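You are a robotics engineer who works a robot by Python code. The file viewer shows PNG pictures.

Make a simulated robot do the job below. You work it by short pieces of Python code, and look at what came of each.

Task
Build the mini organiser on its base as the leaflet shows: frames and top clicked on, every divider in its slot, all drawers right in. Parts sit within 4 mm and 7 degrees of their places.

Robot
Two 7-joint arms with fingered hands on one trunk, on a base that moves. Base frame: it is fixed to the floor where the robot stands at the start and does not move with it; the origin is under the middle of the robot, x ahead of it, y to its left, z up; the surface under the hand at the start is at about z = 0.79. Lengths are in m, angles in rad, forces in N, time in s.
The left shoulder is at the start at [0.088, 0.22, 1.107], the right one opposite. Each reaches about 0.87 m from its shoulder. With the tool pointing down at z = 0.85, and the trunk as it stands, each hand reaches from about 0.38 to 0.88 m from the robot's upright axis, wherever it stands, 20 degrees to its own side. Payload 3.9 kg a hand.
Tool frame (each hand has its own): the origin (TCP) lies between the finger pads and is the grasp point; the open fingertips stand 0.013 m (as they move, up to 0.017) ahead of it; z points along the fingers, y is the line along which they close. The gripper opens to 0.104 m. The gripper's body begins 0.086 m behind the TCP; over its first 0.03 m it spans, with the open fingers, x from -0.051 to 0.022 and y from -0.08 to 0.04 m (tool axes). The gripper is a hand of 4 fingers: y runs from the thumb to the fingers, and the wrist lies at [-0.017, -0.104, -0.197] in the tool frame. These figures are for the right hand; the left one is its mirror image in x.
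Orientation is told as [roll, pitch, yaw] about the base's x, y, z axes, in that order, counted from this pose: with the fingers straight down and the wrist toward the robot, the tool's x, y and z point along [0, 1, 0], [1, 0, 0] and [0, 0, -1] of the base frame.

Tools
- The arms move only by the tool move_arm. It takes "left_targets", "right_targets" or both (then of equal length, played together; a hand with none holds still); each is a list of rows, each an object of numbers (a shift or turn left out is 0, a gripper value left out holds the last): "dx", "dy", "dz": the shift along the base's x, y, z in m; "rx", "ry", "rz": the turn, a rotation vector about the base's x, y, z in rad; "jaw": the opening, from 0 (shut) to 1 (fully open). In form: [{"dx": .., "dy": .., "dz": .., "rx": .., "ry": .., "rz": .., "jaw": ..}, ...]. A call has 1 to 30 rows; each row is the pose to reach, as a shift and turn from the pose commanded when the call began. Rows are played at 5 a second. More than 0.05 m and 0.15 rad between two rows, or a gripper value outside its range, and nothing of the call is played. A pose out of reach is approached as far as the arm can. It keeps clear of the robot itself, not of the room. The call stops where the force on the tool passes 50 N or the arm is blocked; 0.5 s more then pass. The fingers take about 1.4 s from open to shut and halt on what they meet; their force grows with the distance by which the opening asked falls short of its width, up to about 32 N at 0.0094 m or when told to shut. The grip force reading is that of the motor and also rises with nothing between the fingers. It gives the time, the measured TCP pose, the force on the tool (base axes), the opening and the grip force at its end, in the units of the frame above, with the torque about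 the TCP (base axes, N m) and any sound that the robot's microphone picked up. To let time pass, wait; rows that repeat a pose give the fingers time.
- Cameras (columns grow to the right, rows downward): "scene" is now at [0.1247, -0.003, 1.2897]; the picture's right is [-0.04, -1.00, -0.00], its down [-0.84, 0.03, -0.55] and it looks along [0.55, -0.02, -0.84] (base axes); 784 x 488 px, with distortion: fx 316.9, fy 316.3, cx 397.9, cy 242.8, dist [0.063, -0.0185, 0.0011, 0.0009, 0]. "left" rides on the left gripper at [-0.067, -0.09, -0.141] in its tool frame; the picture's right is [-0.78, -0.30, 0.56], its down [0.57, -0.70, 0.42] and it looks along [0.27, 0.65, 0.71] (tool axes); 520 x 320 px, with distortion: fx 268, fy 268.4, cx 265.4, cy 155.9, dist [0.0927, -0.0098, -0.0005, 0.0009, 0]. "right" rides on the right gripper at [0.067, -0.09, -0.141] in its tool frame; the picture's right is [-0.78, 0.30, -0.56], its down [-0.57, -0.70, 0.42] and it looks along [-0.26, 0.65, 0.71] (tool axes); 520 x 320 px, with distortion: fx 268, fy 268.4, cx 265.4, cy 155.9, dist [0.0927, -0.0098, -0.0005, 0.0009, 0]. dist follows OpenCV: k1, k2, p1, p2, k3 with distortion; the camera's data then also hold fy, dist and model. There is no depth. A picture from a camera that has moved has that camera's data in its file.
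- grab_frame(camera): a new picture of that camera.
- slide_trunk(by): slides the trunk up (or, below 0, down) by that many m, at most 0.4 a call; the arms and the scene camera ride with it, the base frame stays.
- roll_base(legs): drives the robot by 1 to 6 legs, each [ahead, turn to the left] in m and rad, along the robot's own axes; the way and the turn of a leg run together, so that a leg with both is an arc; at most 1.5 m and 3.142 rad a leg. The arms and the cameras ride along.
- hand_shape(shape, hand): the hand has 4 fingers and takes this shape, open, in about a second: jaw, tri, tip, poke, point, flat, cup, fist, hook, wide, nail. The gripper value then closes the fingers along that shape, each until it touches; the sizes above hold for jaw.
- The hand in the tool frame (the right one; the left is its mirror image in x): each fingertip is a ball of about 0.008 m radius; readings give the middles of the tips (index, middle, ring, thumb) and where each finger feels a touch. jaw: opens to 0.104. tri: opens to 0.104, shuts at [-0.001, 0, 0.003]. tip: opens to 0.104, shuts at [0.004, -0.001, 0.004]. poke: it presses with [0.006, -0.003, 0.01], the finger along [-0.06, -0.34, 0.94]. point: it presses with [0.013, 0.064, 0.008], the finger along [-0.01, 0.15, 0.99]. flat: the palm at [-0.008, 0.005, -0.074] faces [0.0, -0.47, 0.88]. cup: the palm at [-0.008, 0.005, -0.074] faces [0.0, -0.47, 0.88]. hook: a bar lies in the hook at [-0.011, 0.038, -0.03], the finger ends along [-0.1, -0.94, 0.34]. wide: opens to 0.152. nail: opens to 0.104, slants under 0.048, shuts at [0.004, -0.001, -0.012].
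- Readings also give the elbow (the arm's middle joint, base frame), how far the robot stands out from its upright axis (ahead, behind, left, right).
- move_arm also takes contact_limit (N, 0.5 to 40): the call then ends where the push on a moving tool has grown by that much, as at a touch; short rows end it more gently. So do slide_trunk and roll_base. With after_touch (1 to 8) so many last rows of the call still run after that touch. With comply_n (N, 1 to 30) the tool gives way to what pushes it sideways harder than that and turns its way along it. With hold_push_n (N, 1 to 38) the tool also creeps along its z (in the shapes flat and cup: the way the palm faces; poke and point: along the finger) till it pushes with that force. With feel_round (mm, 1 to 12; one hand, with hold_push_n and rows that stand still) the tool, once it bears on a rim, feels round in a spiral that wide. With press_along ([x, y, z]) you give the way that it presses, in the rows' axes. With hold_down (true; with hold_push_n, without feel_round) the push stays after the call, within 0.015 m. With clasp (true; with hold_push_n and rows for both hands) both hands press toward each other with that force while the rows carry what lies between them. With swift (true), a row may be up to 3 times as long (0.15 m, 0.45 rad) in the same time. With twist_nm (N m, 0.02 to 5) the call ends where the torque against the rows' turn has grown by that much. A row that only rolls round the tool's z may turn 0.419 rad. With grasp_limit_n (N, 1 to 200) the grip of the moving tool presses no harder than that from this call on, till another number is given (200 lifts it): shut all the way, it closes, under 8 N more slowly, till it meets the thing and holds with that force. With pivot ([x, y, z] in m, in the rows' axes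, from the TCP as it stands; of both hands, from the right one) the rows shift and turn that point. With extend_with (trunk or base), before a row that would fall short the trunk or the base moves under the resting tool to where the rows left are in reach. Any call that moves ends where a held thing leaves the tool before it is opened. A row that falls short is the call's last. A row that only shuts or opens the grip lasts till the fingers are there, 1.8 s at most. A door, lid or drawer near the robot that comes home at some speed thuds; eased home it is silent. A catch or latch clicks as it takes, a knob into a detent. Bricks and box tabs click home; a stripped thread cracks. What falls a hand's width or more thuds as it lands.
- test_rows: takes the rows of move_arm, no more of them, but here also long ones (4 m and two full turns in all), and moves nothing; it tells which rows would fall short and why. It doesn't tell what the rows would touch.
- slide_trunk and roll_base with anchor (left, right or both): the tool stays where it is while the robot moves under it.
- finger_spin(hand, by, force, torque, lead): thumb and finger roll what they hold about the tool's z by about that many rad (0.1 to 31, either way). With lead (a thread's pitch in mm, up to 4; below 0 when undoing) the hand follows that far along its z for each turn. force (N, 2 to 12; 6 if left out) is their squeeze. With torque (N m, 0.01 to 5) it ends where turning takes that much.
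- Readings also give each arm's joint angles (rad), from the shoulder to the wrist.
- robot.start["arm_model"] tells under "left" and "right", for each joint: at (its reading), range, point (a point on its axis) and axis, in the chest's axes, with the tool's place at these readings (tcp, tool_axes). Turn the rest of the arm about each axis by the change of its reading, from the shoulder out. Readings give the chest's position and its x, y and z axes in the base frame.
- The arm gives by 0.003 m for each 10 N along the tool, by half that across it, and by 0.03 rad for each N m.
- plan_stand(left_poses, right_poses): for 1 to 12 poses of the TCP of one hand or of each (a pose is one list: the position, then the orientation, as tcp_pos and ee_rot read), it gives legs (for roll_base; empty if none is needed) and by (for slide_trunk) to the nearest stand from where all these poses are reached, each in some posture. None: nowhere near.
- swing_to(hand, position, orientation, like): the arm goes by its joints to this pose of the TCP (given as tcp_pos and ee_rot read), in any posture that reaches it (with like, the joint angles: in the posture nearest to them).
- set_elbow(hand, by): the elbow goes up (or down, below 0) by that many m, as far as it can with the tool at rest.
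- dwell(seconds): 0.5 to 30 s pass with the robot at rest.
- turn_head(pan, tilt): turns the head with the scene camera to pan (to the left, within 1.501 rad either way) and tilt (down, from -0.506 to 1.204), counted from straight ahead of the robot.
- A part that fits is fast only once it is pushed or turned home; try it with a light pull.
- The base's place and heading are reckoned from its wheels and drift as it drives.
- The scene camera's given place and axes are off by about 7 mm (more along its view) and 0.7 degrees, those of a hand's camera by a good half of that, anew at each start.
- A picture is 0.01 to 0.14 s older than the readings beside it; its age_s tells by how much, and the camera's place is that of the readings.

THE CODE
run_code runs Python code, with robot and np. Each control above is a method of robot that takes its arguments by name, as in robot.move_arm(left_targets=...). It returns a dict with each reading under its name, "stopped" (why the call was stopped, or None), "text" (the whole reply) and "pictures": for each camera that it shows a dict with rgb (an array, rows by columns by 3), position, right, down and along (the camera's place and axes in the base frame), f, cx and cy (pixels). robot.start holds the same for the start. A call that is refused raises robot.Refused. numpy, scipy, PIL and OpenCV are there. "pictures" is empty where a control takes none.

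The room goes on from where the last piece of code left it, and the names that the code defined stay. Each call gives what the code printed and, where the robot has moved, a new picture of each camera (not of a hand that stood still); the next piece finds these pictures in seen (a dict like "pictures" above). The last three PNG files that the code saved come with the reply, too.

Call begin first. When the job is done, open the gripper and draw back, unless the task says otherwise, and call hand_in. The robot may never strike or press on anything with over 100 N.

Request:
begin()

```text
The code runs in /workdir/runs/start0.
clock: 0.0
left_tcp_pos: [0.5223, 0.1028, 1.0769]
left_ee_rot: [0.001, 0.0, 0.0]
left_ft_force: [-0.1, -0.1, 0.5]
left_ft_torque: [0.01, -0.02, 0.01]
left_finger_gap: 0.1038
left_grip_force: 0.0
left_shape: jaw
left_fingertips: [[-0.0119, 0.0591, 0.0026], [0.011, 0.0602, 0.0042], [0.0356, 0.0595, -0.0004], [0.0, -0.0597, 0.001]]
left_joint angles: [1.059, 0.794, -0.492, 2.208, 0.946, -2.011, 1.138]
left_elbow: [0.3281, 0.3697, 1.044]
right_tcp_pos: [0.524, -0.3205, 1.1072]
right_ee_rot: [0.002, 0.0, -0.003]
right_ft_force: [-1.0, 0.1, -0.7]
right_ft_torque: [-0.03, -0.01, 0.0]
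right_finger_gap: 0.1034
right_grip_force: 0.0
right_shape: jaw
right_fingertips: [[0.0117, 0.0586, 0.0026], [-0.0107, 0.0599, 0.0044], [-0.0352, 0.0591, 0.0005], [-0.0003, -0.0605, 0.0007]]
right_joint angles: [0.885, 1.82, -0.417, 2.154, 1.621, -1.299, 0.756]
right_elbow: [0.1251, -0.4943, 1.1942]
trunk travel left (down, up): [-0.55, 0.39]
robot x, y, heading: [0.001, 0.0009, 0.001]
stands out: [0.602, 0.235, 0.447, 0.571]
chest position: [0.0009, 0.0002, 1.0972]
chest axes: [[1.0, 0.0, -0.0002], [0.0, 1.0, 0.0001], [0.0002, -0.0001, 1.0]]
head pan, tilt: [-0.038, 0.993]
at 0 s; pictures: scene, right, left
```

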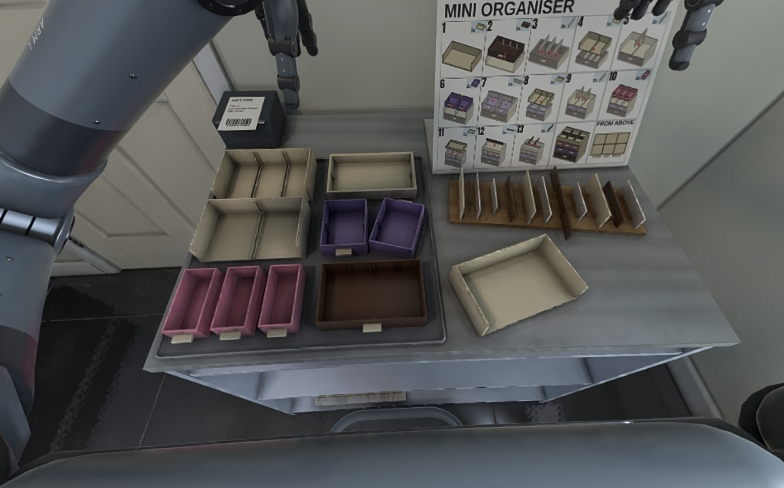

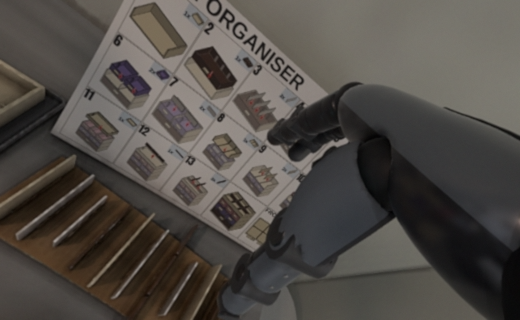

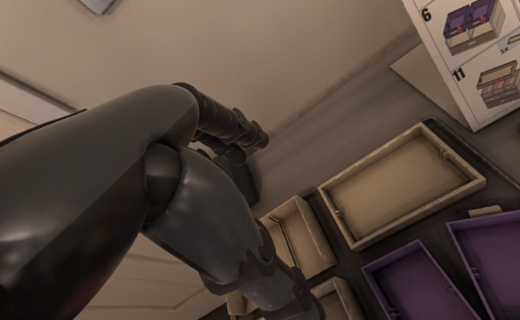

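```python
import cv2, os
from PIL import Image
print(os.getcwd(), os.listdir('.'))
print(robot.start.keys())
for k,v in robot.start['pictures'].items():
    print(k,{a:(b if a!='rgb' else b.shape) for a,b in v.items()})
print(robot.start['arm_model'])
print([m for m in dir(robot) if not m.startswith('_')])
im=robot.start['pictures']['scene']['rgb']
Image.fromarray(im[0:180,420:690]).resize((1350,900),Image.LANCZOS).save('a.png')
Image.fromarray(im[130:360,140:450]).resize((1240,920),Image.LANCZOS).save('b.png')
Image.fromarray(im[150:350,420:680]).resize((1300,1000),Image.LANCZOS).save('c.png')
```

```text
/workdir/runs/start0 ['now.json', '.link', '.new', '.mark', '.shown', 'printed.txt', 'pics']
dict_keys(['stopped', 'text', 'clock', 'left_tcp_pos', 'left_ee_rot', 'left_ft_force', 'left_ft_torque', 'left_finger_gap', 'left_grip_force', 'left_shape', 'left_fingertips', 'left_joint angles', 'left_elbow', 'right_tcp_pos', 'right_ee_rot', 'right_ft_force', 'right_ft_torque', 'right_finger_gap', 'right_grip_force', 'right_shape', 'right_fingertips', 'right_joint angles', 'right_elbow', 'trunk travel left (down, up)', 'robot x, y, heading', 'stands out', 'chest position', 'chest axes', 'head pan, tilt', 'pictures', 'arm_model'])
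scene {'position': array([ 0.1247, -0.003 ,  1.2897]), 'right': array([-3.810e-02, -9.993e-01, -1.000e-04]), 'down': array([-0.8373,  0.0319, -0.5459]), 'along': array([ 0.5455, -0.0207, -0.8379]), 'f': 316.9, 'cx': 397.9, 'cy': 242.8, 'fy': 316.3, 'dist': array([ 0.063 , -0.0185,  0.0011,  0.0009,  0.    ]), 'model': 'radial', 'age_s': 0.121, 'rgb': (488, 784, 3)}
right {'position': array([ 0.4353, -0.2533,  1.2475]), 'right': array([ 0.2948, -0.7763,  0.5572]), 'down': array([-0.7034, -0.5709, -0.4234]), 'along': array([ 0.6468, -0.2671, -0.7143]), 'f': 268.0, 'cx': 265.4, 'cy': 155.9, 'fy': 268.4, 'dist': array([ 0.0927, -0.0098, -0.0005,  0.0009,  0.    ]), 'model': 'radial', 'age_s': 0.119, 'rgb': (320, 520, 3)}
left {'position': array([0.434 , 0.0342, 1.2174]), 'right': array([-0.2988, -0.7754, -0.5563]), 'down': array([-0.7017,  0.5736, -0.4226]), 'along': array([ 0.6468,  0.264 , -0.7155]), 'f': 268.0, 'cx': 265.4, 'cy': 155.9, 'fy': 268.4, 'dist': array([ 0.0927, -0.0098, -0.0005,  0.0009,  0.    ]), 'model': 'radial', 'age_s': 0.124, 'rgb': (320, 520, 3)}
{'left': {'at': [1.05941, 0.79395, -0.49288, 2.20749, 0.94527, -2.0101, 1.13778], 'range': [[-1.15192, 2.96706], [-0.40143, 2.56563], [-2.56563, 2.56563], [0.03491, 2.51327], [-2.86234, 2.86234], [-2.00713, 2.00713], [-3.00197, 3.00197]], 'point': [[0.0698, 0.1536, 0.0001], [0.0877, 0.22, 0.0101], [0.1543, 0.2704, -0.0135], [0.3284, 0.3702, -0.0533], [0.3631, 0.284, 0.0111], [0.4187, 0.1195, 0.1765], [0.4518, 0.1195, 0.1325]], 'axis': [[0.0, -0.9554, -0.2955], [0.4893, -0.2577, 0.8332], [-0.7678, -0.5803, 0.2714], [0.1328, -0.5587, -0.8187], [-0.0474, 0.8215, -0.5683], [-0.7248, -0.4198, -0.5463], [-0.602, 0.0, 0.7985]], 'slides': [False, False, False, False, False, False, False], 'tcp': [0.5232, 0.1026, -0.0201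], 'tool_axes': [[-0.0001, 1.0, -0.0001], [1.0, 0.0001, 0.0002], [0.0002, -0.0001, -1.0]]}, 'right': {'at': [0.88436, 1.8202, -0.41801, 2.15374, 1.62054, -1.29835, 0.75485], 'range': [[-1.15192, 2.96706], [-0.40143, 2.56563], [-2.56563, 2.56563], [0.03491, 2.51327], [-2.86234, 2.86234], [-2.00713, 2.00713], [-3.00197, 3.00197]], 'point': [[0.0698, -0.1535, 0.0001], [0.0857, -0.2207, 0.0073], [0.0891, -0.3043, 0.0302], [0.1236, -0.4948, 0.0964], [0.2182, -0.4445, 0.1327], [0.4195, -0.337, 0.2063], [0.4526, -0.337, 0.1623]], 'axis': [[0.0, -0.9553, 0.2956], [-0.6336, -0.2287, -0.7391], [0.0391, -0.9636, 0.2646], [-0.449, 0.2196, 0.8661], [0.7237, 0.6579, 0.2083], [0.5457, -0.7304, 0.4107], [0.6015, 0.0003, -0.7989]], 'slides': [False, False, False, False, False, False, False], 'tcp': [0.5239, -0.3201, 0.0097], 'tool_axes': [[0.0022, 1.0, 0.0021], [1.0, -0.0022, -0.0004], [-0.0004, 0.0021, -1.0]]}}
['Refused', 'start']
at 0 s; pictures: a.png, b.png, c.png
```

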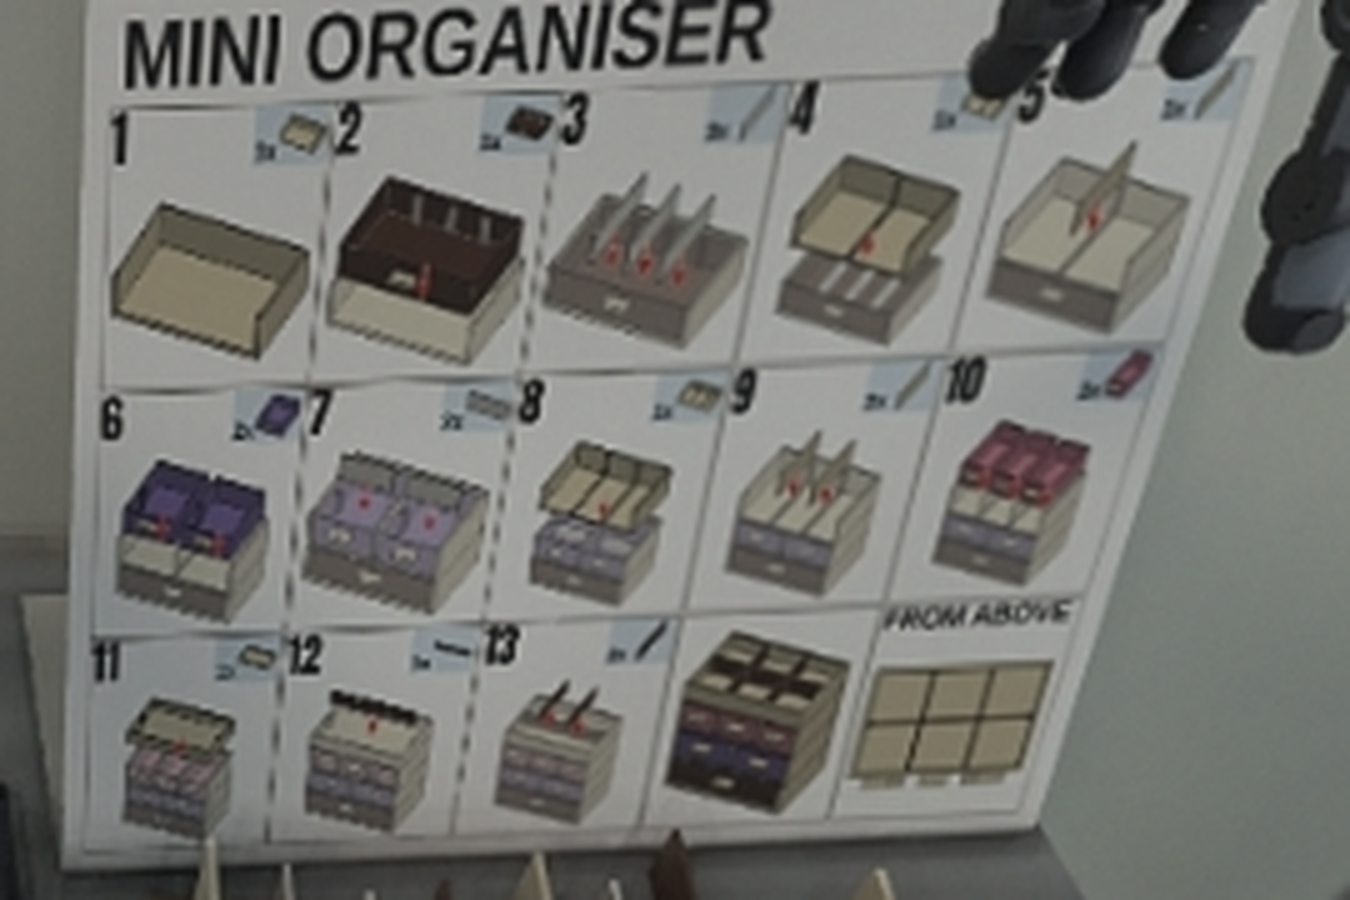

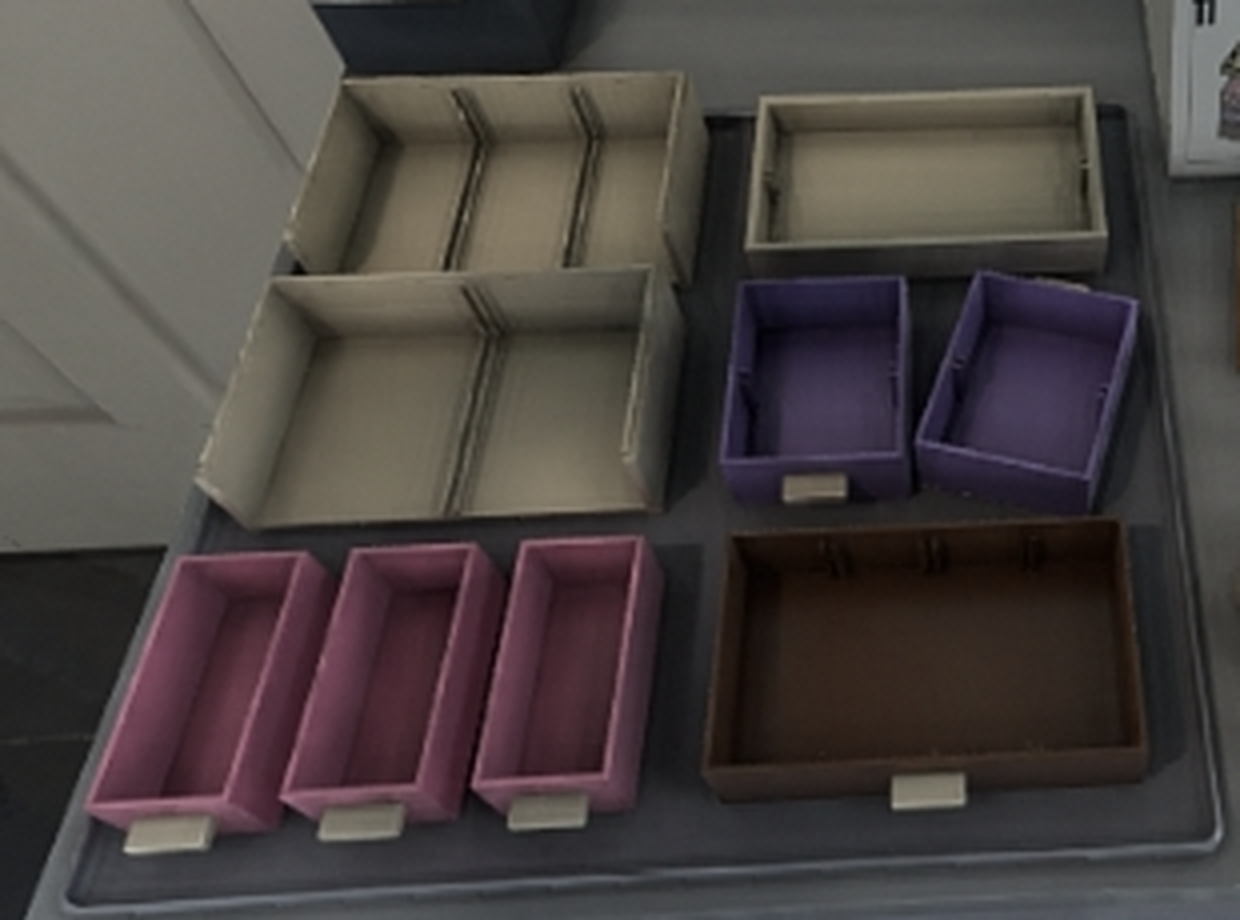

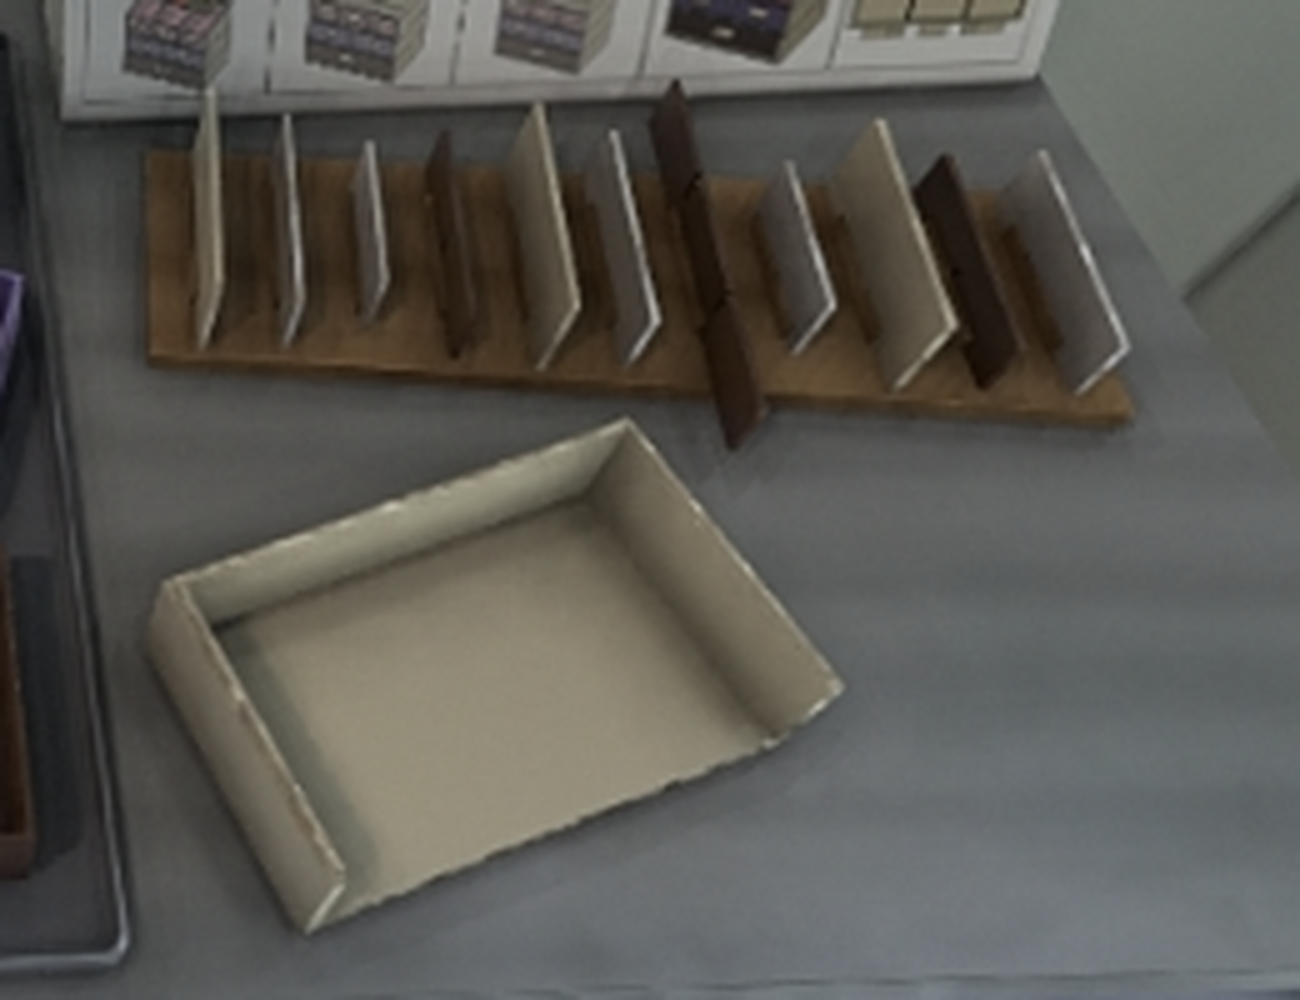

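```python
helper = r'''
import numpy as np, cv2, pickle, os
from PIL import Image, ImageDraw
from scipy.spatial.transform import Rotation as Rot
from scipy.optimize import least_squares
np.set_printoptions(precision=4, suppress=True, linewidth=160)
R0=np.array([[0,1,0],[1,0,0],[0,0,-1.]]).T
def rpy2R(rpy): return Rot.from_euler('xyz',rpy).as_matrix()@R0
def R2rpy(R): return Rot.from_matrix(R@R0.T).as_euler('xyz')
def Kof(p): return np.array([[p['f'],0,p['cx']],[0,p['fy'],p['cy']],[0,0,1.]])
def camR(p):
    M=np.array([p['right'],p['down'],p['along']]).T
    u,s,vt=np.linalg.svd(M); return u@vt
def rays(p,uv):
    uv=np.array(uv,float).reshape(-1,1,2)
    n=cv2.undistortPointsIter(uv,Kof(p),np.array(p['dist'],float),None,None,(cv2.TERM_CRITERIA_COUNT|cv2.TERM_CRITERIA_EPS,50,1e-9)).reshape(-1,2)
    d=np.c_[n,np.ones(len(n))]@camR(p).T
    return d/np.linalg.norm(d,axis=1)[:,None]
def onz(p,uv,z):
    d=rays(p,uv); o=np.array(p['position'])
    return o+d*((z-o[2])/d[:,2])[:,None]
def proj(p,X):
    X=np.array(X,float).reshape(-1,3); c=(X-np.array(p['position']))@camR(p)
    x=c[:,0]/c[:,2]; y=c[:,1]/c[:,2]; r2=x*x+y*y
    k1,k2,p1,p2,k3=p['dist']
    f=1+k1*r2+k2*r2*r2+k3*r2**3
    xd=x*f+2*p1*x*y+p2*(r2+2*x*x); yd=y*f+p1*(r2+2*y*y)+2*p2*x*y
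    return np.c_[p['f']*xd+p['cx'],p['fy']*yd+p['cy']]
def tri(obs):
    A=np.zeros((3,3));b=np.zeros(3)
    for p,uv in obs:
        d=rays(p,[uv])[0]; M=np.eye(3)-np.outer(d,d); A+=M; b+=M@np.array(p['position'])
    X=np.linalg.solve(A,b)
    return X,[float(np.round(np.linalg.norm(proj(p,X)[0]-uv),2)) for p,uv in obs]
def crop(p,box,s,name,grid=0,gain=1.0):
    im=p['rgb'] if isinstance(p,dict) else p
    x0,y0,x1,y1=box
    a=np.clip(im[y0:y1,x0:x1].astype(float)*gain,0,255).astype(np.uint8)
    I=Image.fromarray(a).resize((int((x1-x0)*s),int((y1-y0)*s)),Image.BICUBIC)
    if grid:
        d=ImageDraw.Draw(I)
        for x in range((x0//grid+1)*grid,x1,grid):
            X=(x-x0+.5)*s; d.line([X,0,X,8],fill=(255,255,0)); d.text((X+2,8),str(x),fill=(255,255,0))
        for y in range((y0//grid+1)*grid,y1,grid):
            Y=(y-y0+.5)*s; d.line([0,Y,8,Y],fill=(255,255,0)); d.text((10,Y-5),str(y),fill=(255,255,0))
    if name: I.save(name)
    return I
'''
open('/workdir/h1.py','w').write(helper); exec(helper)
S0=robot.start['pictures']['scene']
for n,uv in dict(tabFL=(144,368),tabFR=(738,343),baseFL=(481.5,336.5),baseFR=(575,298.5),baseBL=(450,277),rackFL=(449.5,222),rackFR=(646,234),leafL=(432.5,174),leafR=(628,166),trayFL=(156,356),trayFR=(445,343),brownFL=(319,330),brownFR=(426,325)).items():
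    print(n,onz(S0,[uv],0.79)[0])
print(robot.start['text'][:200])
print(os.listdir('pics'))
```

```text
tabFL [0.2469 0.3624 0.79  ]
tabFR [ 0.2519 -0.5174  0.79  ]
baseFL [ 0.27   -0.1393  0.79  ]
baseFR [ 0.3287 -0.3045  0.79  ]
baseBL [ 0.3749 -0.1039  0.79  ]
rackFL [ 0.495  -0.1184  0.79  ]
rackFR [ 0.4524 -0.4764  0.79  ]
leafL [ 0.6268 -0.0977  0.79  ]
leafR [ 0.6298 -0.5192  0.79  ]
trayFL [0.263 0.352 0.79 ]
trayFR [ 0.2618 -0.0812  0.79  ]
brownFL [0.2898 0.1159 0.79  ]
brownFR [ 0.291  -0.0543  0.79  ]
clock: 0.0
left_tcp_pos: [0.5223, 0.1028, 1.0769]
left_ee_rot: [0.001, 0.0, 0.0]
left_ft_force: [-0.1, -0.1, 0.5]
left_ft_torque: [0.01, -0.02, 0.01]
left_finger_gap: 0.1038
left_grip_force: 0.0
left_
['001_scene.png', '001_right.png', '000_scene.png', '000_left.json', '001_right.json', '000_left.png', '000_scene.json', '000_right.png', '001_left.png', '001_left.json', '001_scene.json', '000_right.json']
at 0 s; pictures: none, as the robot has not moved
```

```python
helper2 = r'''
AM=robot.start['arm_model']
def _rot(a,t):
    a=np.array(a); a=a/np.linalg.norm(a); K=np.array([[0,-a[2],a[1]],[a[2],0,-a[0]],[-a[1],a[0],0]])
    return np.eye(3)+np.sin(t)*K+(1-np.cos(t))*K@K
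def fk(h,q,full=False):
    m=AM[h]; R=np.eye(3); t=np.zeros(3); pts=[]; axs=[]
    for i in range(7):
        p=np.array(m['point'][i]); pts.append(R@p+t); axs.append(R@np.array(m['axis'][i]))
        Ri=_rot(m['axis'][i],q[i]-m['at'][i]); ti=p-Ri@p
        t=R@ti+t; R=R@Ri
    P=R@np.array(m['tcp'])+t; RR=R@np.array(m['tool_axes']).T
    return (P,RR,np.array(pts),np.array(axs)) if full else (P,RR)
def ik(h,P,R,q0,it=80,margin=0.05):
    rg=np.array(AM[h]['range']); lo=rg[:,0]+margin; hi=rg[:,1]-margin
    q=np.clip(np.array(q0,float),lo,hi)
    for k in range(it):
        p,r,pts,axs=fk(h,q,True)
        e=np.r_[P-p,0.3*Rot.from_matrix(R@r.T).as_rotvec()]
        if np.linalg.norm(e)<2e-4: return q,True
        J=np.r_[np.cross(axs,p-pts).T,0.3*axs.T]
        free=np.ones(7,bool)
        for _ in range(3):
            Jf=J*free
            dq=Jf.T@np.linalg.solve(Jf@Jf.T+1e-4*np.eye(6),e)
            bad=((q<=lo+1e-6)&(dq<0))|((q>=hi-1e-6)&(dq>0))
            if not (bad&free).any(): break
            free&=~bad
        dq*=min(1,0.3/max(1e-9,np.abs(dq).max()))
        q=np.clip(q+dq,lo,hi)
    return q,False
'''
open('/workdir/h2.py','w').write(helper2); exec(helper2)
qL=robot.start['left_joint angles']; qR=robot.start['right_joint angles']
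print(fk('left',qL),fk('right',qR))
import time
t=time.time()
def reach(h,P,yaw,chest,q0,n=4):
    R=rpy2R([0,0,np.radians(yaw)]); Pc=np.array(P)-np.array(chest)
    rng=np.random.default_rng(0); best=None
    for k in range(n):
        q,ok=ik(h,Pc,R,np.array(q0)+(rng.normal(size=7)*0.5 if k else 0))
        if ok: return q
    return None
for cz in (1.097,1.2,1.3):
  for cx in (0,-0.1,-0.2):
    print('chest',cx,cz)
    for h,P,q0 in (('right',(0.35,-0.2,0.84),qR),('right',(0.35,-0.2,1.0),qR),('right',(0.53,-0.14,0.84),qR),('right',(0.5,-0.45,0.84),qR),('left',(0.35,-0.2,0.84),qL),('left',(0.35,-0.2,1.0),qL),('left',(0.34,0.3,0.84),qL),('left',(0.6,0.25,0.84),qL),('right',(0.34,0.3,0.84),qR)):
        print(h,P,[y for y in range(-160,200,30) if reach(h,P,y,(cx,0,cz),q0,2) is not None])
print(time.time()-t)
```

```text
(array([ 0.523 ,  0.1028, -0.0201]), array([[-0.0003,  1.    , -0.0004],
       [ 1.    ,  0.0003, -0.0002],
       [-0.0002, -0.0004, -1.    ]])) (array([ 0.5238, -0.3197,  0.0102]), array([[ 0.0025,  1.    ,  0.0003],
       [ 1.    , -0.0025,  0.0028],
       [ 0.0028,  0.0003, -1.    ]]))
chest 0 1.097
right (0.35, -0.2, 0.84) [80, 110, 140, 170]
right (0.35, -0.2, 1.0) [80, 110, 140, 170]
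right (0.53, -0.14, 0.84) [-100, -70, -40, -10, 20, 50, 80, 110, 140, 170]
right (0.5, -0.45, 0.84) [-130, -100, -70, -40, -10, 20, 50, 80, 110, 140, 170]
left (0.35, -0.2, 0.84) [-160, -130, -100, -70, -40, -10, 20, 50, 80]
left (0.35, -0.2, 1.0) [-160, -130, -100, -70, -40, -10, 20, 50, 80]
left (0.34, 0.3, 0.84) [-160, -130, -100, -70]
left (0.6, 0.25, 0.84) [-160, -130, -100, -70, -40, -10, 20, 50, 80, 110, 140]
right (0.34, 0.3, 0.84) [-10, 20, 50, 80, 110, 140, 170]
chest -0.1 1.097
right (0.35, -0.2, 0.84) [-70, -40, 20, 50, 80, 110, 140, 170]
right (0.35, -0.2, 1.0) [-100, -70, -40, 50, 80, 110, 140, 170]
right (0.53, -0.14, 0.84) [-130, -100, -70, -40, -10, 20, 50, 80, 110, 140]
right (0.5, -0.45, 0.84) [-160, -130, -100, -70, -40, -10, 20, 50, 80]
left (0.35, -0.2, 0.84) [-160, -130, -100, -70, -40, -10, 20, 50, 80]
left (0.35, -0.2, 1.0) [-160, -130, -100, -70, -40, -10, 20, 50, 80]
left (0.34, 0.3, 0.84) [-160, -130, -100, -70, -40, -10, 20, 50, 80]
left (0.6, 0.25, 0.84) [-70, -40, -10, 20, 50, 80, 110]
right (0.34, 0.3, 0.84) [-10, 20, 50, 80, 110]
chest -0.2 1.097
right (0.35, -0.2, 0.84) [-130, -100, -70, -40, -10, 20, 50, 80, 110, 140, 170]
right (0.35, -0.2, 1.0) [-130, -100, -70, -40, -10, 20, 50, 80, 110, 140, 170]
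right (0.53, -0.14, 0.84) [-70, -40, -10, 20, 50, 80]
right (0.5, -0.45, 0.84) [-100, -70, -40, -10, 20]
left (0.35, -0.2, 0.84) [-100, -70, -40, -10, 20, 50]
left (0.35, -0.2, 1.0) [-100, -70, -40, -10, 20, 50]
left (0.34, 0.3, 0.84) [-160, -130, -100, -70, -40, -10, 20, 50, 80, 110]
left (0.6, 0.25, 0.84) [-10, 20, 50]
right (0.34, 0.3, 0.84) [-10, 20, 50, 80]
chest 0 1.2
right (0.35, -0.2, 0.84) [20, 80, 110, 140, 170]
right (0.35, -0.2, 1.0) [110, 140, 170]
right (0.53, -0.14, 0.84) [-70, -40, -10, 20, 50, 80, 110, 140, 170]
right (0.5, -0.45, 0.84) [-130, -100, -70, -40, -10, 20, 50, 80, 110, 140, 170]
left (0.35, -0.2, 0.84) [-160, -130, -100, -70, -40, -10, 20, 50]
left (0.35, -0.2, 1.0) [-160, -130, -100, -70, -40, -10, 20, 50, 80]
left (0.34, 0.3, 0.84) [-160, -130, -100, -70, -40, 50]
left (0.6, 0.25, 0.84) [-160, -130, -100, -70, -40, -10, 20, 50, 80, 110]
right (0.34, 0.3, 0.84) [20, 50, 80, 110, 140]
chest -0.1 1.2
right (0.35, -0.2, 0.84) [-70, -40, -10, 20, 50, 80, 110, 140, 170]
right (0.35, -0.2, 1.0) [-100, -70, -10, 50, 80, 110, 140, 170]
right (0.53, -0.14, 0.84) [-130, -100, -70, -40, -10, 20, 50, 80, 110]
right (0.5, -0.45, 0.84) [-130, -100, -70, -40, -10, 20, 50, 80]
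left (0.35, -0.2, 0.84) [-160, -130, -100, -70, -40, -10, 20, 50]
left (0.35, -0.2, 1.0) [-160, -130, -100, -70, -40, -10, 20, 50, 80]
left (0.34, 0.3, 0.84) [-160, -130, -100, -70, -40, -10, 20, 50, 80]
left (0.6, 0.25, 0.84) [-70, -40, -10, 20, 50, 80]
right (0.34, 0.3, 0.84) [20, 50, 80, 110]
chest -0.2 1.2
right (0.35, -0.2, 0.84) [-100, -70, -40, -10, 20, 50, 80, 110, 140, 170]
right (0.35, -0.2, 1.0) [-130, -100, -70, -40, -10, 20, 50, 80, 110, 140, 170]
right (0.53, -0.14, 0.84) [-70, -40, -10, 20, 50]
right (0.5, -0.45, 0.84) [-70, -40, -10, 20]
left (0.35, -0.2, 0.84) [-100, -70, -40, -10, 20]
left (0.35, -0.2, 1.0) [-130, -100, -70, -40, -10, 20, 50]
left (0.34, 0.3, 0.84) [-160, -130, -100, -70, -40, -10, 20, 50, 80, 110]
left (0.6, 0.25, 0.84) [-10, 20]
right (0.34, 0.3, 0.84) [20, 50, 80]
chest 0 1.3
right (0.35, -0.2, 0.84) [80, 110, 140, 170]
right (0.35, -0.2, 1.0) [50, 80, 110, 140, 170]
right (0.53, -0.14, 0.84) [-100, -70, -40, -10, 20, 50, 80, 110, 140, 170]
right (0.5, -0.45, 0.84) [-130, -100, -70, -40, -10, 20, 50, 80, 110, 140, 170]
left (0.35, -0.2, 0.84) [-160, -130, -100, -70, -40, -10, 20, 50]
left (0.35, -0.2, 1.0) [-160, -130, -100, -70, -40, -10, 20, 50]
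left (0.34, 0.3, 0.84) [-160, -130, -100, -70, -40, -10, 20, 50, 80]
left (0.6, 0.25, 0.84) [-100, -70, -40, -10, 20, 50, 80, 110]
right (0.34, 0.3, 0.84) [20, 50, 80, 110]
chest -0.1 1.3
right (0.35, -0.2, 0.84) [-70, -40, -10, 20, 50, 80, 110, 140, 170]
right (0.35, -0.2, 1.0) [-70, -40, -10, 20, 50, 80, 110, 140, 170]
right (0.53, -0.14, 0.84) [-100, -70, -40, -10, 20, 50, 80]
right (0.5, -0.45, 0.84) [-100, -70, -40, -10, 20, 50]
left (0.35, -0.2, 0.84) [-130, -100, -70, -40, -10, 20]
left (0.35, -0.2, 1.0) [-160, -130, -100, -70, -40, -10, 20, 50, 80]
left (0.34, 0.3, 0.84) [-160, -130, -100, -70, -40, -10, 20, 50, 80, 110]
left (0.6, 0.25, 0.84) [-40, -10, 20, 50, 80]
right (0.34, 0.3, 0.84) [20, 50, 80]
chest -0.2 1.3
right (0.35, -0.2, 0.84) [-160, -100, -70, -40, -10, 20, 50, 80, 110, 140, 170]
right (0.35, -0.2, 1.0) [-100, -70, -40, -10, 20, 50, 80, 110, 140, 170]
right (0.53, -0.14, 0.84) [-40, -10, 20]
right (0.5, -0.45, 0.84) [-70, -40, -10]
left (0.35, -0.2, 0.84) [-70, -40, -10, 20]
left (0.35, -0.2, 1.0) [-100, -70, -40, -10, 20, 50]
left (0.34, 0.3, 0.84) [-160, -130, -100, -70, -40, -10, 20, 50, 80, 110, 170]
left (0.6, 0.25, 0.84) []
right (0.34, 0.3, 0.84) []
41.65359449386597
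at 0 s; pictures: none, as the robot has not moved
```

```python
helper3 = r'''
import json
LOG=globals().get('LOG',[]); PICS=globals().get('PICS',[])
ST=globals().get('ST',{'last':robot.start,'cmd':{}})
def meas(h,r=None):
    r=r or ST['last']; return np.array(r[h+'_tcp_pos'],float), rpy2R(r[h+'_ee_rot'])
def cmd(h):
    if h not in ST['cmd']: ST['cmd'][h]=meas(h)
    return ST['cmd'][h]
def note(r):
    if 'left_tcp_pos' in r or 'right_tcp_pos' in r:
        d=dict(ST['last']); d.update({k:v for k,v in r.items() if k!='pictures'}); ST['last']=d
    LOG.append({k:v for k,v in r.items() if k not in('pictures','arm_model')}); return r
def Y(yaw,pitch=0,roll=0): return rpy2R(np.radians([roll,pitch,yaw]))
def mkrow(P0,Ra,P,R,jaw=None):
    d=P-P0; w=Rot.from_matrix(R@Ra.T).as_rotvec()
    r=dict(dx=float(d[0]),dy=float(d[1]),dz=float(d[2]),rx=float(w[0]),ry=float(w[1]),rz=float(w[2]))
    if jaw is not None: r['jaw']=float(jaw)
    return r
def interp(P0,Ra,P,R,step,rstep):
    w=Rot.from_matrix(R@Ra.T).as_rotvec()
    n=int(max(1,np.ceil(np.linalg.norm(P-P0)/step-1e-9),np.ceil(np.linalg.norm(w)/rstep-1e-9)))
    return [(P0+(P-P0)*k/n, Rot.from_rotvec(w*k/n).as_matrix()@Ra) for k in range(1,n+1)]
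def status(h,r=None):
    r=r or ST['last']; P,R=meas(h,r); Pc,Rc=cmd(h)
    return f"{h} t={r['clock']:.0f} P={P} rpy={np.degrees(r[h+'_ee_rot']).round(1)} err={((P-Pc)*1000).round(1)} rerr={np.degrees(Rot.from_matrix(R@Rc.T).as_rotvec()).round(1)} F={r[h+'_ft_force']} T={r[h+'_ft_torque']} gap={r[h+'_finger_gap']} grip={r[h+'_grip_force']}"
def extra(r):
    keys=('clock','left_','right_','trunk travel','robot x','stands out','chest','head pan')
    return ' | '.join(l for l in r['text'].split('\n') if l.strip() and not l.startswith(keys) and not l.startswith('at '))
def play(h,poses,jaw=None,quiet=False,**kw):
    r=None
    for i in range(0,len(poses),30):
        P0,Ra=cmd(h); ch=poses[i:i+30]
        rows=[mkrow(P0,Ra,p[0],p[1],(p[2] if len(p)>2 else jaw)) for p in ch]
        r=note(robot.move_arm(**{h+'_targets':rows},**kw))
        ST['cmd'][h]=(np.array(ch[-1][0]),np.array(ch[-1][1]))
        dev=np.linalg.norm(meas(h)[0]-ST['cmd'][h][0])
        if r['stopped'] or 'hold_push_n' in kw or 'comply_n' in kw or dev>0.012:
            if not quiet or r['stopped'] or dev>0.012: print('  STOP' if r['stopped'] else '  dev',r['stopped'],round(dev,4),extra(r))
            ST['cmd'][h]=meas(h)
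            if r['stopped'] or (dev>0.012 and i+30<len(poses)): break
        elif extra(r) and not quiet: print('  txt',extra(r))
    if not quiet: print(status(h))
    return r
def path(h,wps,step=0.04,rstep=0.12,hold=0):
    P0,Ra=cmd(h); out=[]
    for P,R in wps:
        P=P0 if P is None else np.array(P,float); R=Ra if R is None else R
        out+=interp(P0,Ra,P,R,step,rstep); P0,Ra=P,R
    return out+[out[-1]]*hold
def go(h,P=None,R=None,jaw=None,step=0.04,rstep=0.12,hold=0,**kw):
    return play(h,path(h,[(P,R)],step,rstep,hold),jaw,**kw)
def via(h,wps,jaw=None,step=0.04,rstep=0.12,hold=0,**kw):
    return play(h,path(h,wps,step,rstep,hold),jaw,**kw)
def rel(h,d,**kw): return go(h,cmd(h)[0]+np.array(d,float),**kw)
def test(h,wps):
    P0,Ra=cmd(h); rows=[]; Pp,Rp=P0,Ra
    for P,R in wps:
        P=Pp if P is None else np.array(P,float); R=Rp if R is None else R
        for p,rr in interp(Pp,Rp,P,R,0.3,0.7): rows.append(mkrow(P0,Ra,p,rr))
        Pp,Rp=P,R
    return robot.test_rows(**{h+'_targets':rows})['text']
def snap(cam,tag=''):
    r=robot.grab_frame(camera=cam); p=dict(r['pictures'][cam]); p['cam']=cam; p['tag']=tag; p['id']=len(PICS)
    p['state']={k:v for k,v in ST['last'].items() if k not in('pictures','arm_model','text')}
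    if cam!='scene': p['cmd']=cmd(cam)
    PICS.append(p); return p
def save():
    pickle.dump((PICS,LOG),open('/workdir/state.pkl','wb'))
'''
open('/workdir/h3.py','w').write(helper3); exec(helper3)
p=snap('scene','start')
r=robot.grab_frame(camera='right'); print(r.keys(), r['text'])
print(test('right',[((0.54,-0.33,1.03),Y(22,-25))]))
```

```text
dict_keys(['stopped', 'text', 'taken', 'pictures']) taken
every row is in reach
right fingertips at the last pose, as now bent (base frame): [[0.586, -0.298, 1.052], [0.596, -0.319, 1.051], [0.603, -0.342, 1.054], [0.49, -0.35, 1.003]]
at 0 s; pictures: scene
```

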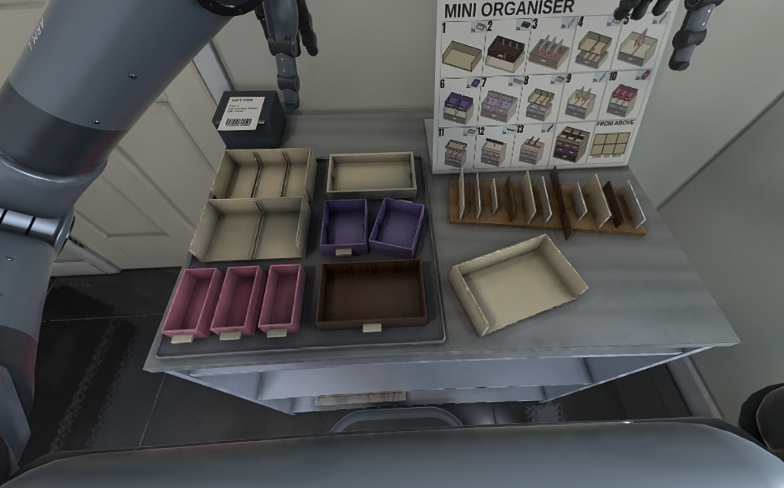

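```python
R0p=robot.start['pictures']['right']
print(tri([(S0,(432.5,174)),(R0p,(52,132))]))
print(tri([(S0,(489.5,26)),(R0p,(209,27))]))
print(tri([(S0,(535,24)),(R0p,(258,70))]))
print(tri([(S0,(441,132)),(R0p,(92,97))]))
print(tri([(S0,(462,168)),(R0p,(74,155))]))
```

```text
(array([ 0.6378, -0.0982,  0.7813]), [0.95, 1.44])
(array([ 0.7771, -0.1942,  1.0097]), [1.44, 1.89])
(array([ 0.7827, -0.28  ,  1.0064]), [0.58, 0.71])
(array([ 0.6841, -0.1156,  0.8529]), [0.37, 0.54])
(array([ 0.6055, -0.1516,  0.8269]), [0.72, 1.08])
at 0 s; pictures: none, as the robot has not moved
```

```python
go('right',(0.63,-0.30,0.98),Y(22,-15),hold=1)
a=snap('right','leaf1'); crop(a,(0,0,520,320),3,'a.png',gain=1.5)
go('right',(0.62,-0.45,0.96),Y(22,-15),hold=1)
b=snap('right','leaf2'); crop(b,(0,0,520,320),3,'b.png',gain=1.5)
```

```text
txt right joints allow a turn about the tool's z of: [2.618, -3.142]
right t=2 P=[ 0.6299 -0.299   0.9766] rpy=[ -0.2 -15.   22.1] err=[-0.1  1.  -3.4] rerr=[-0.2 -0.1  0.1] F=[-0.1, 0.5, 0.2] T=[-0.01, 0.03, 0.03] gap=0.1038 grip=0.0
  txt right joints allow a turn about the tool's z of: [0.175, -1.745]
right t=3 P=[ 0.6189 -0.4499  0.9631] rpy=[ -0.2 -15.   22.1] err=[-1.1  0.1  3.1] rerr=[-0.2 -0.1 -0. ] F=[-0.1, -0.5, -0.1] T=[-0.04, -0.02, 0.01] gap=0.1038 grip=0.0
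at 3 s; pictures: scene, right, a.png, b.png
```

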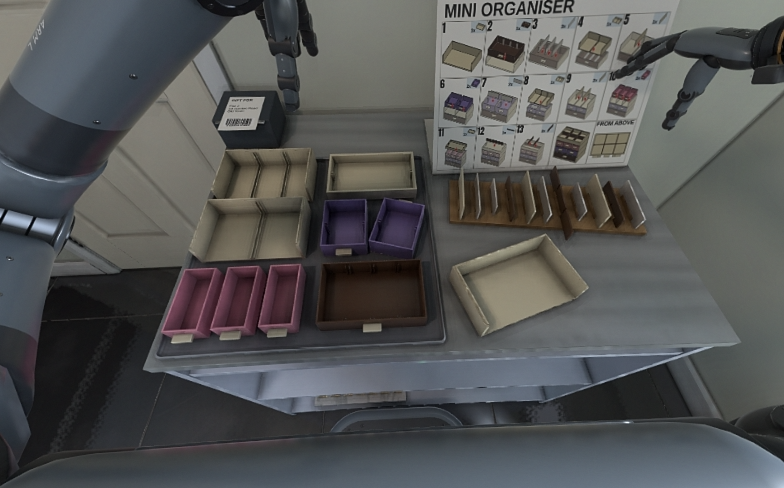

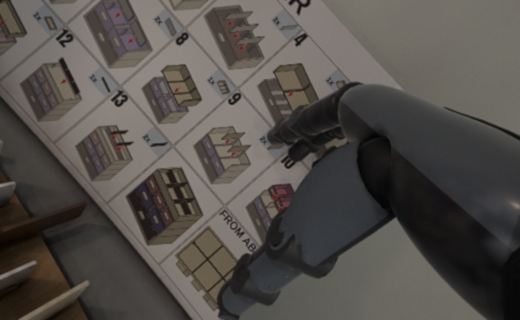

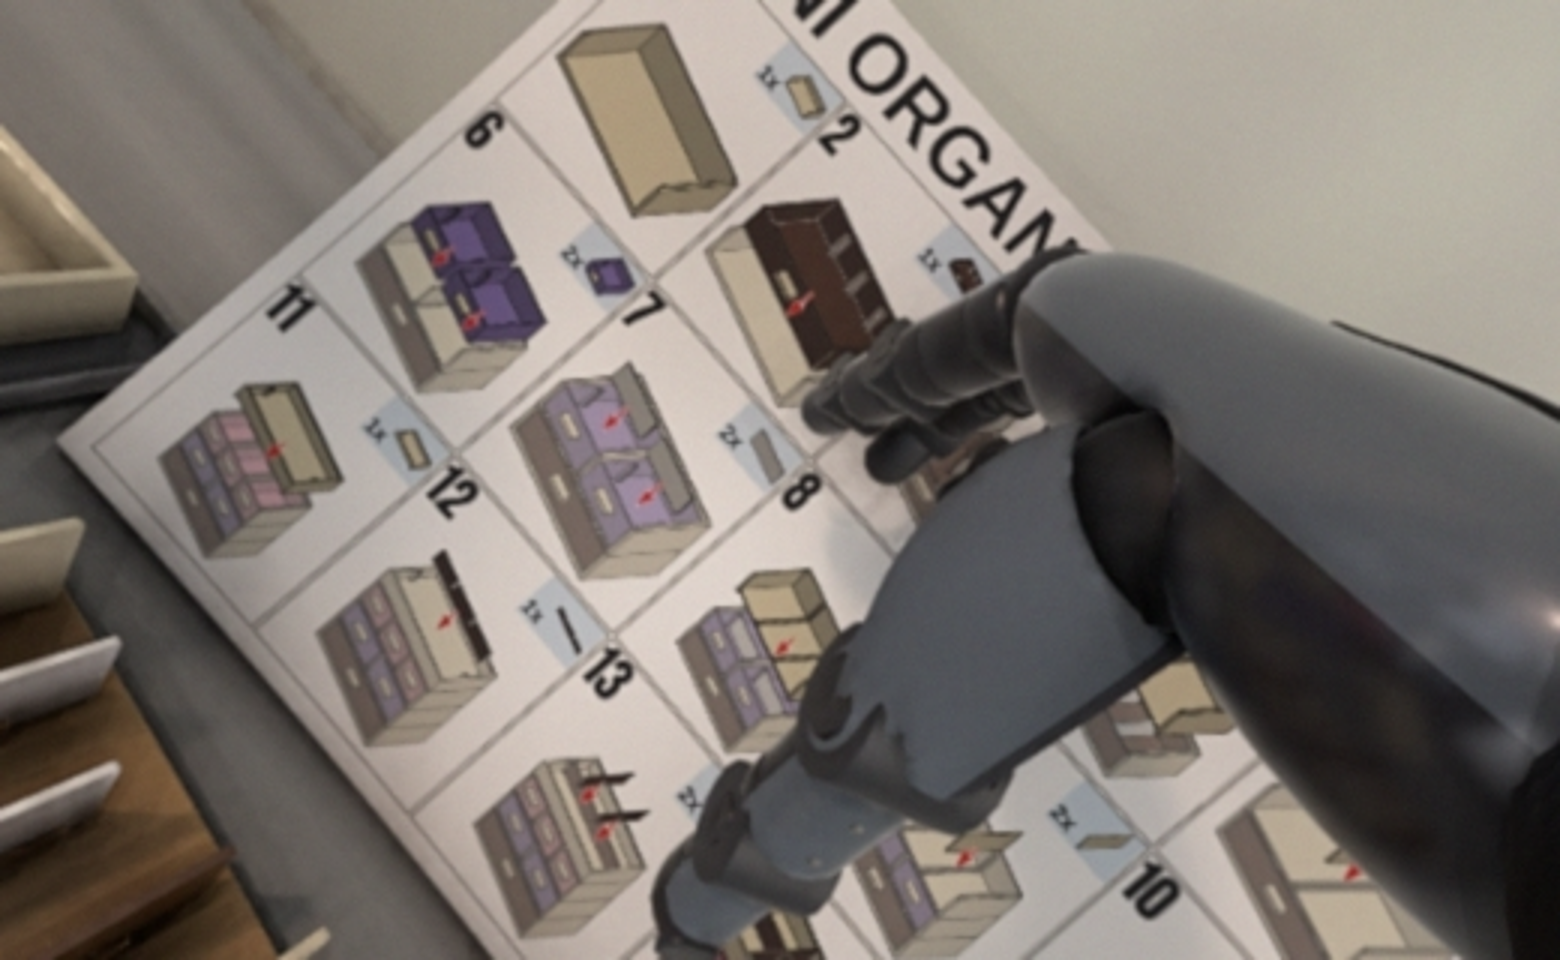

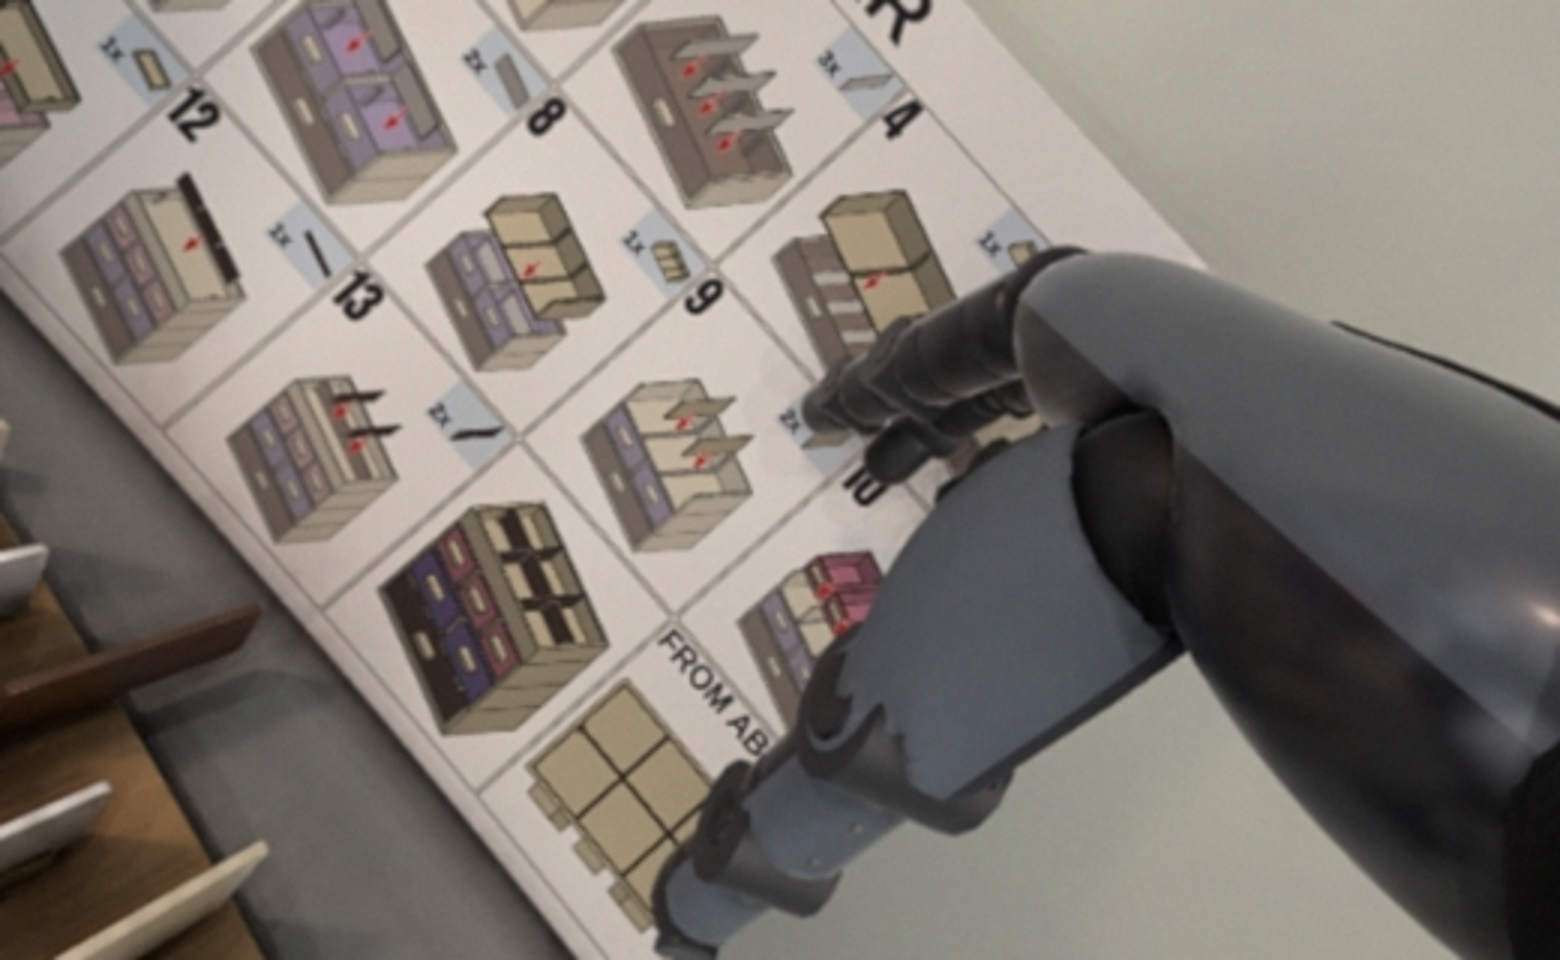

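```python
print(LOG[-1]['text'])
for i in range(3):
    r=note(robot.dwell(seconds=0.5)); print(status('right'), r['right_joint angles'], r['chest position'])
print(b['position'], robot.grab_frame(camera='right')['pictures']['right']['position'])
for l in LOG[-5:]:
    P,R=fk('right',l['right_joint angles']); print(P+l['chest position'], l['right_tcp_pos'], l['chest position'], l['trunk travel left (down, up)'])
```

```text
clock: 3.1
left_tcp_pos: [0.5225, 0.1031, 1.0766]
left_ee_rot: [0.001, 0.0, 0.0]
left_ft_force: [-0.9, -0.5, -0.3]
left_ft_torque: [0.01, 0.0, 0.01]
left_finger_gap: 0.1038
left_grip_force: 0.1
left_shape: jaw
left_fingertips: [[-0.0119, 0.0591, 0.0026], [0.011, 0.0602, 0.0042], [0.0356, 0.0595, -0.0004], [0.0, -0.0597, 0.001]]
left_joint angles: [1.059, 0.794, -0.494, 2.208, 0.944, -2.009, 1.138]
left_elbow: [0.3281, 0.3697, 1.044]
right_tcp_pos: [0.6189, -0.4499, 0.9631]
right_ee_rot: [-0.004, -0.262, 0.385]
right_ft_force: [-0.1, -0.5, -0.1]
right_ft_torque: [-0.04, -0.02, 0.01]
right_finger_gap: 0.1038
right_grip_force: 0.0
right_shape: jaw
right_fingertips: [[0.0117, 0.0586, 0.0026], [-0.0107, 0.0599, 0.0044], [-0.0345, 0.06, -0.0005], [-0.0003, -0.0605, 0.0007]]
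right_joint angles: [0.483, 1.702, -0.468, 1.698, 1.948, -0.661, -0.297]
right_elbow: [0.1336, -0.5049, 1.1454]
right joints allow a turn about the tool's z of: [0.175, -1.745]
trunk travel left (down, up): [-0.55, 0.39]
robot x, y, heading: [0.001, 0.0009, 0.001]
stands out: [0.695, 0.235, 0.447, 0.567]
chest position: [0.0009, 0.0005, 1.0973]
chest axes: [[1.0, 0.0, -0.0002], [0.0, 1.0, -0.0002], [0.0002, 0.0002, 1.0]]
head pan, tilt: [-0.038, 0.993]
right t=4 P=[ 0.6189 -0.4497  0.9629] rpy=[ -0.2 -15.   22.1] err=[-1.1  0.3  2.9] rerr=[-0.2 -0.1 -0. ] F=[0.0, 0.1, 0.1] T=[-0.02, -0.01, 0.02] gap=0.1038 grip=0.1 [0.483, 1.7, -0.469, 1.7, 1.944, -0.661, -0.293] [0.0009, 0.0002, 1.0972]
right t=4 P=[ 0.6189 -0.4497  0.9629] rpy=[ -0.2 -15.   22.1] err=[-1.1  0.3  2.9] rerr=[-0.2 -0.1 -0. ] F=[-0.5, -0.2, -0.2] T=[0.01, 0.0, 0.02] gap=0.1038 grip=0.2 [0.483, 1.7, -0.469, 1.7, 1.944, -0.661, -0.293] [0.0009, 0.0002, 1.0972]
right t=5 P=[ 0.6191 -0.4499  0.9627] rpy=[ -0.2 -15.   22.1] err=[-0.9  0.1  2.7] rerr=[-0.2 -0.1 -0. ] F=[-0.1, -0.7, -0.5] T=[-0.02, -0.01, 0.0] gap=0.1038 grip=0.1 [0.483, 1.7, -0.469, 1.7, 1.944, -0.661, -0.293] [0.0009, 0.0001, 1.0972]
[ 0.4786 -0.4352  1.074 ] [ 0.4789 -0.4351  1.0737]
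[ 0.6306 -0.2988  0.9766] [0.6299, -0.299, 0.9766] [0.0005, 0.0003, 1.0972] [-0.55, 0.39]
[ 0.619  -0.4509  0.9632] [0.6189, -0.4499, 0.9631] [0.0009, 0.0005, 1.0973] [-0.55, 0.39]
[ 0.6189 -0.4501  0.962 ] [0.6189, -0.4497, 0.9629] [0.0009, 0.0002, 1.0972] [-0.55, 0.39]
[ 0.6189 -0.4501  0.962 ] [0.6189, -0.4497, 0.9629] [0.0009, 0.0002, 1.0972] [-0.55, 0.39]
[ 0.6189 -0.4502  0.962 ] [0.6191, -0.4499, 0.9627] [0.0009, 0.0001, 1.0972] [-0.55, 0.39]
at 5 s; pictures: scene
```

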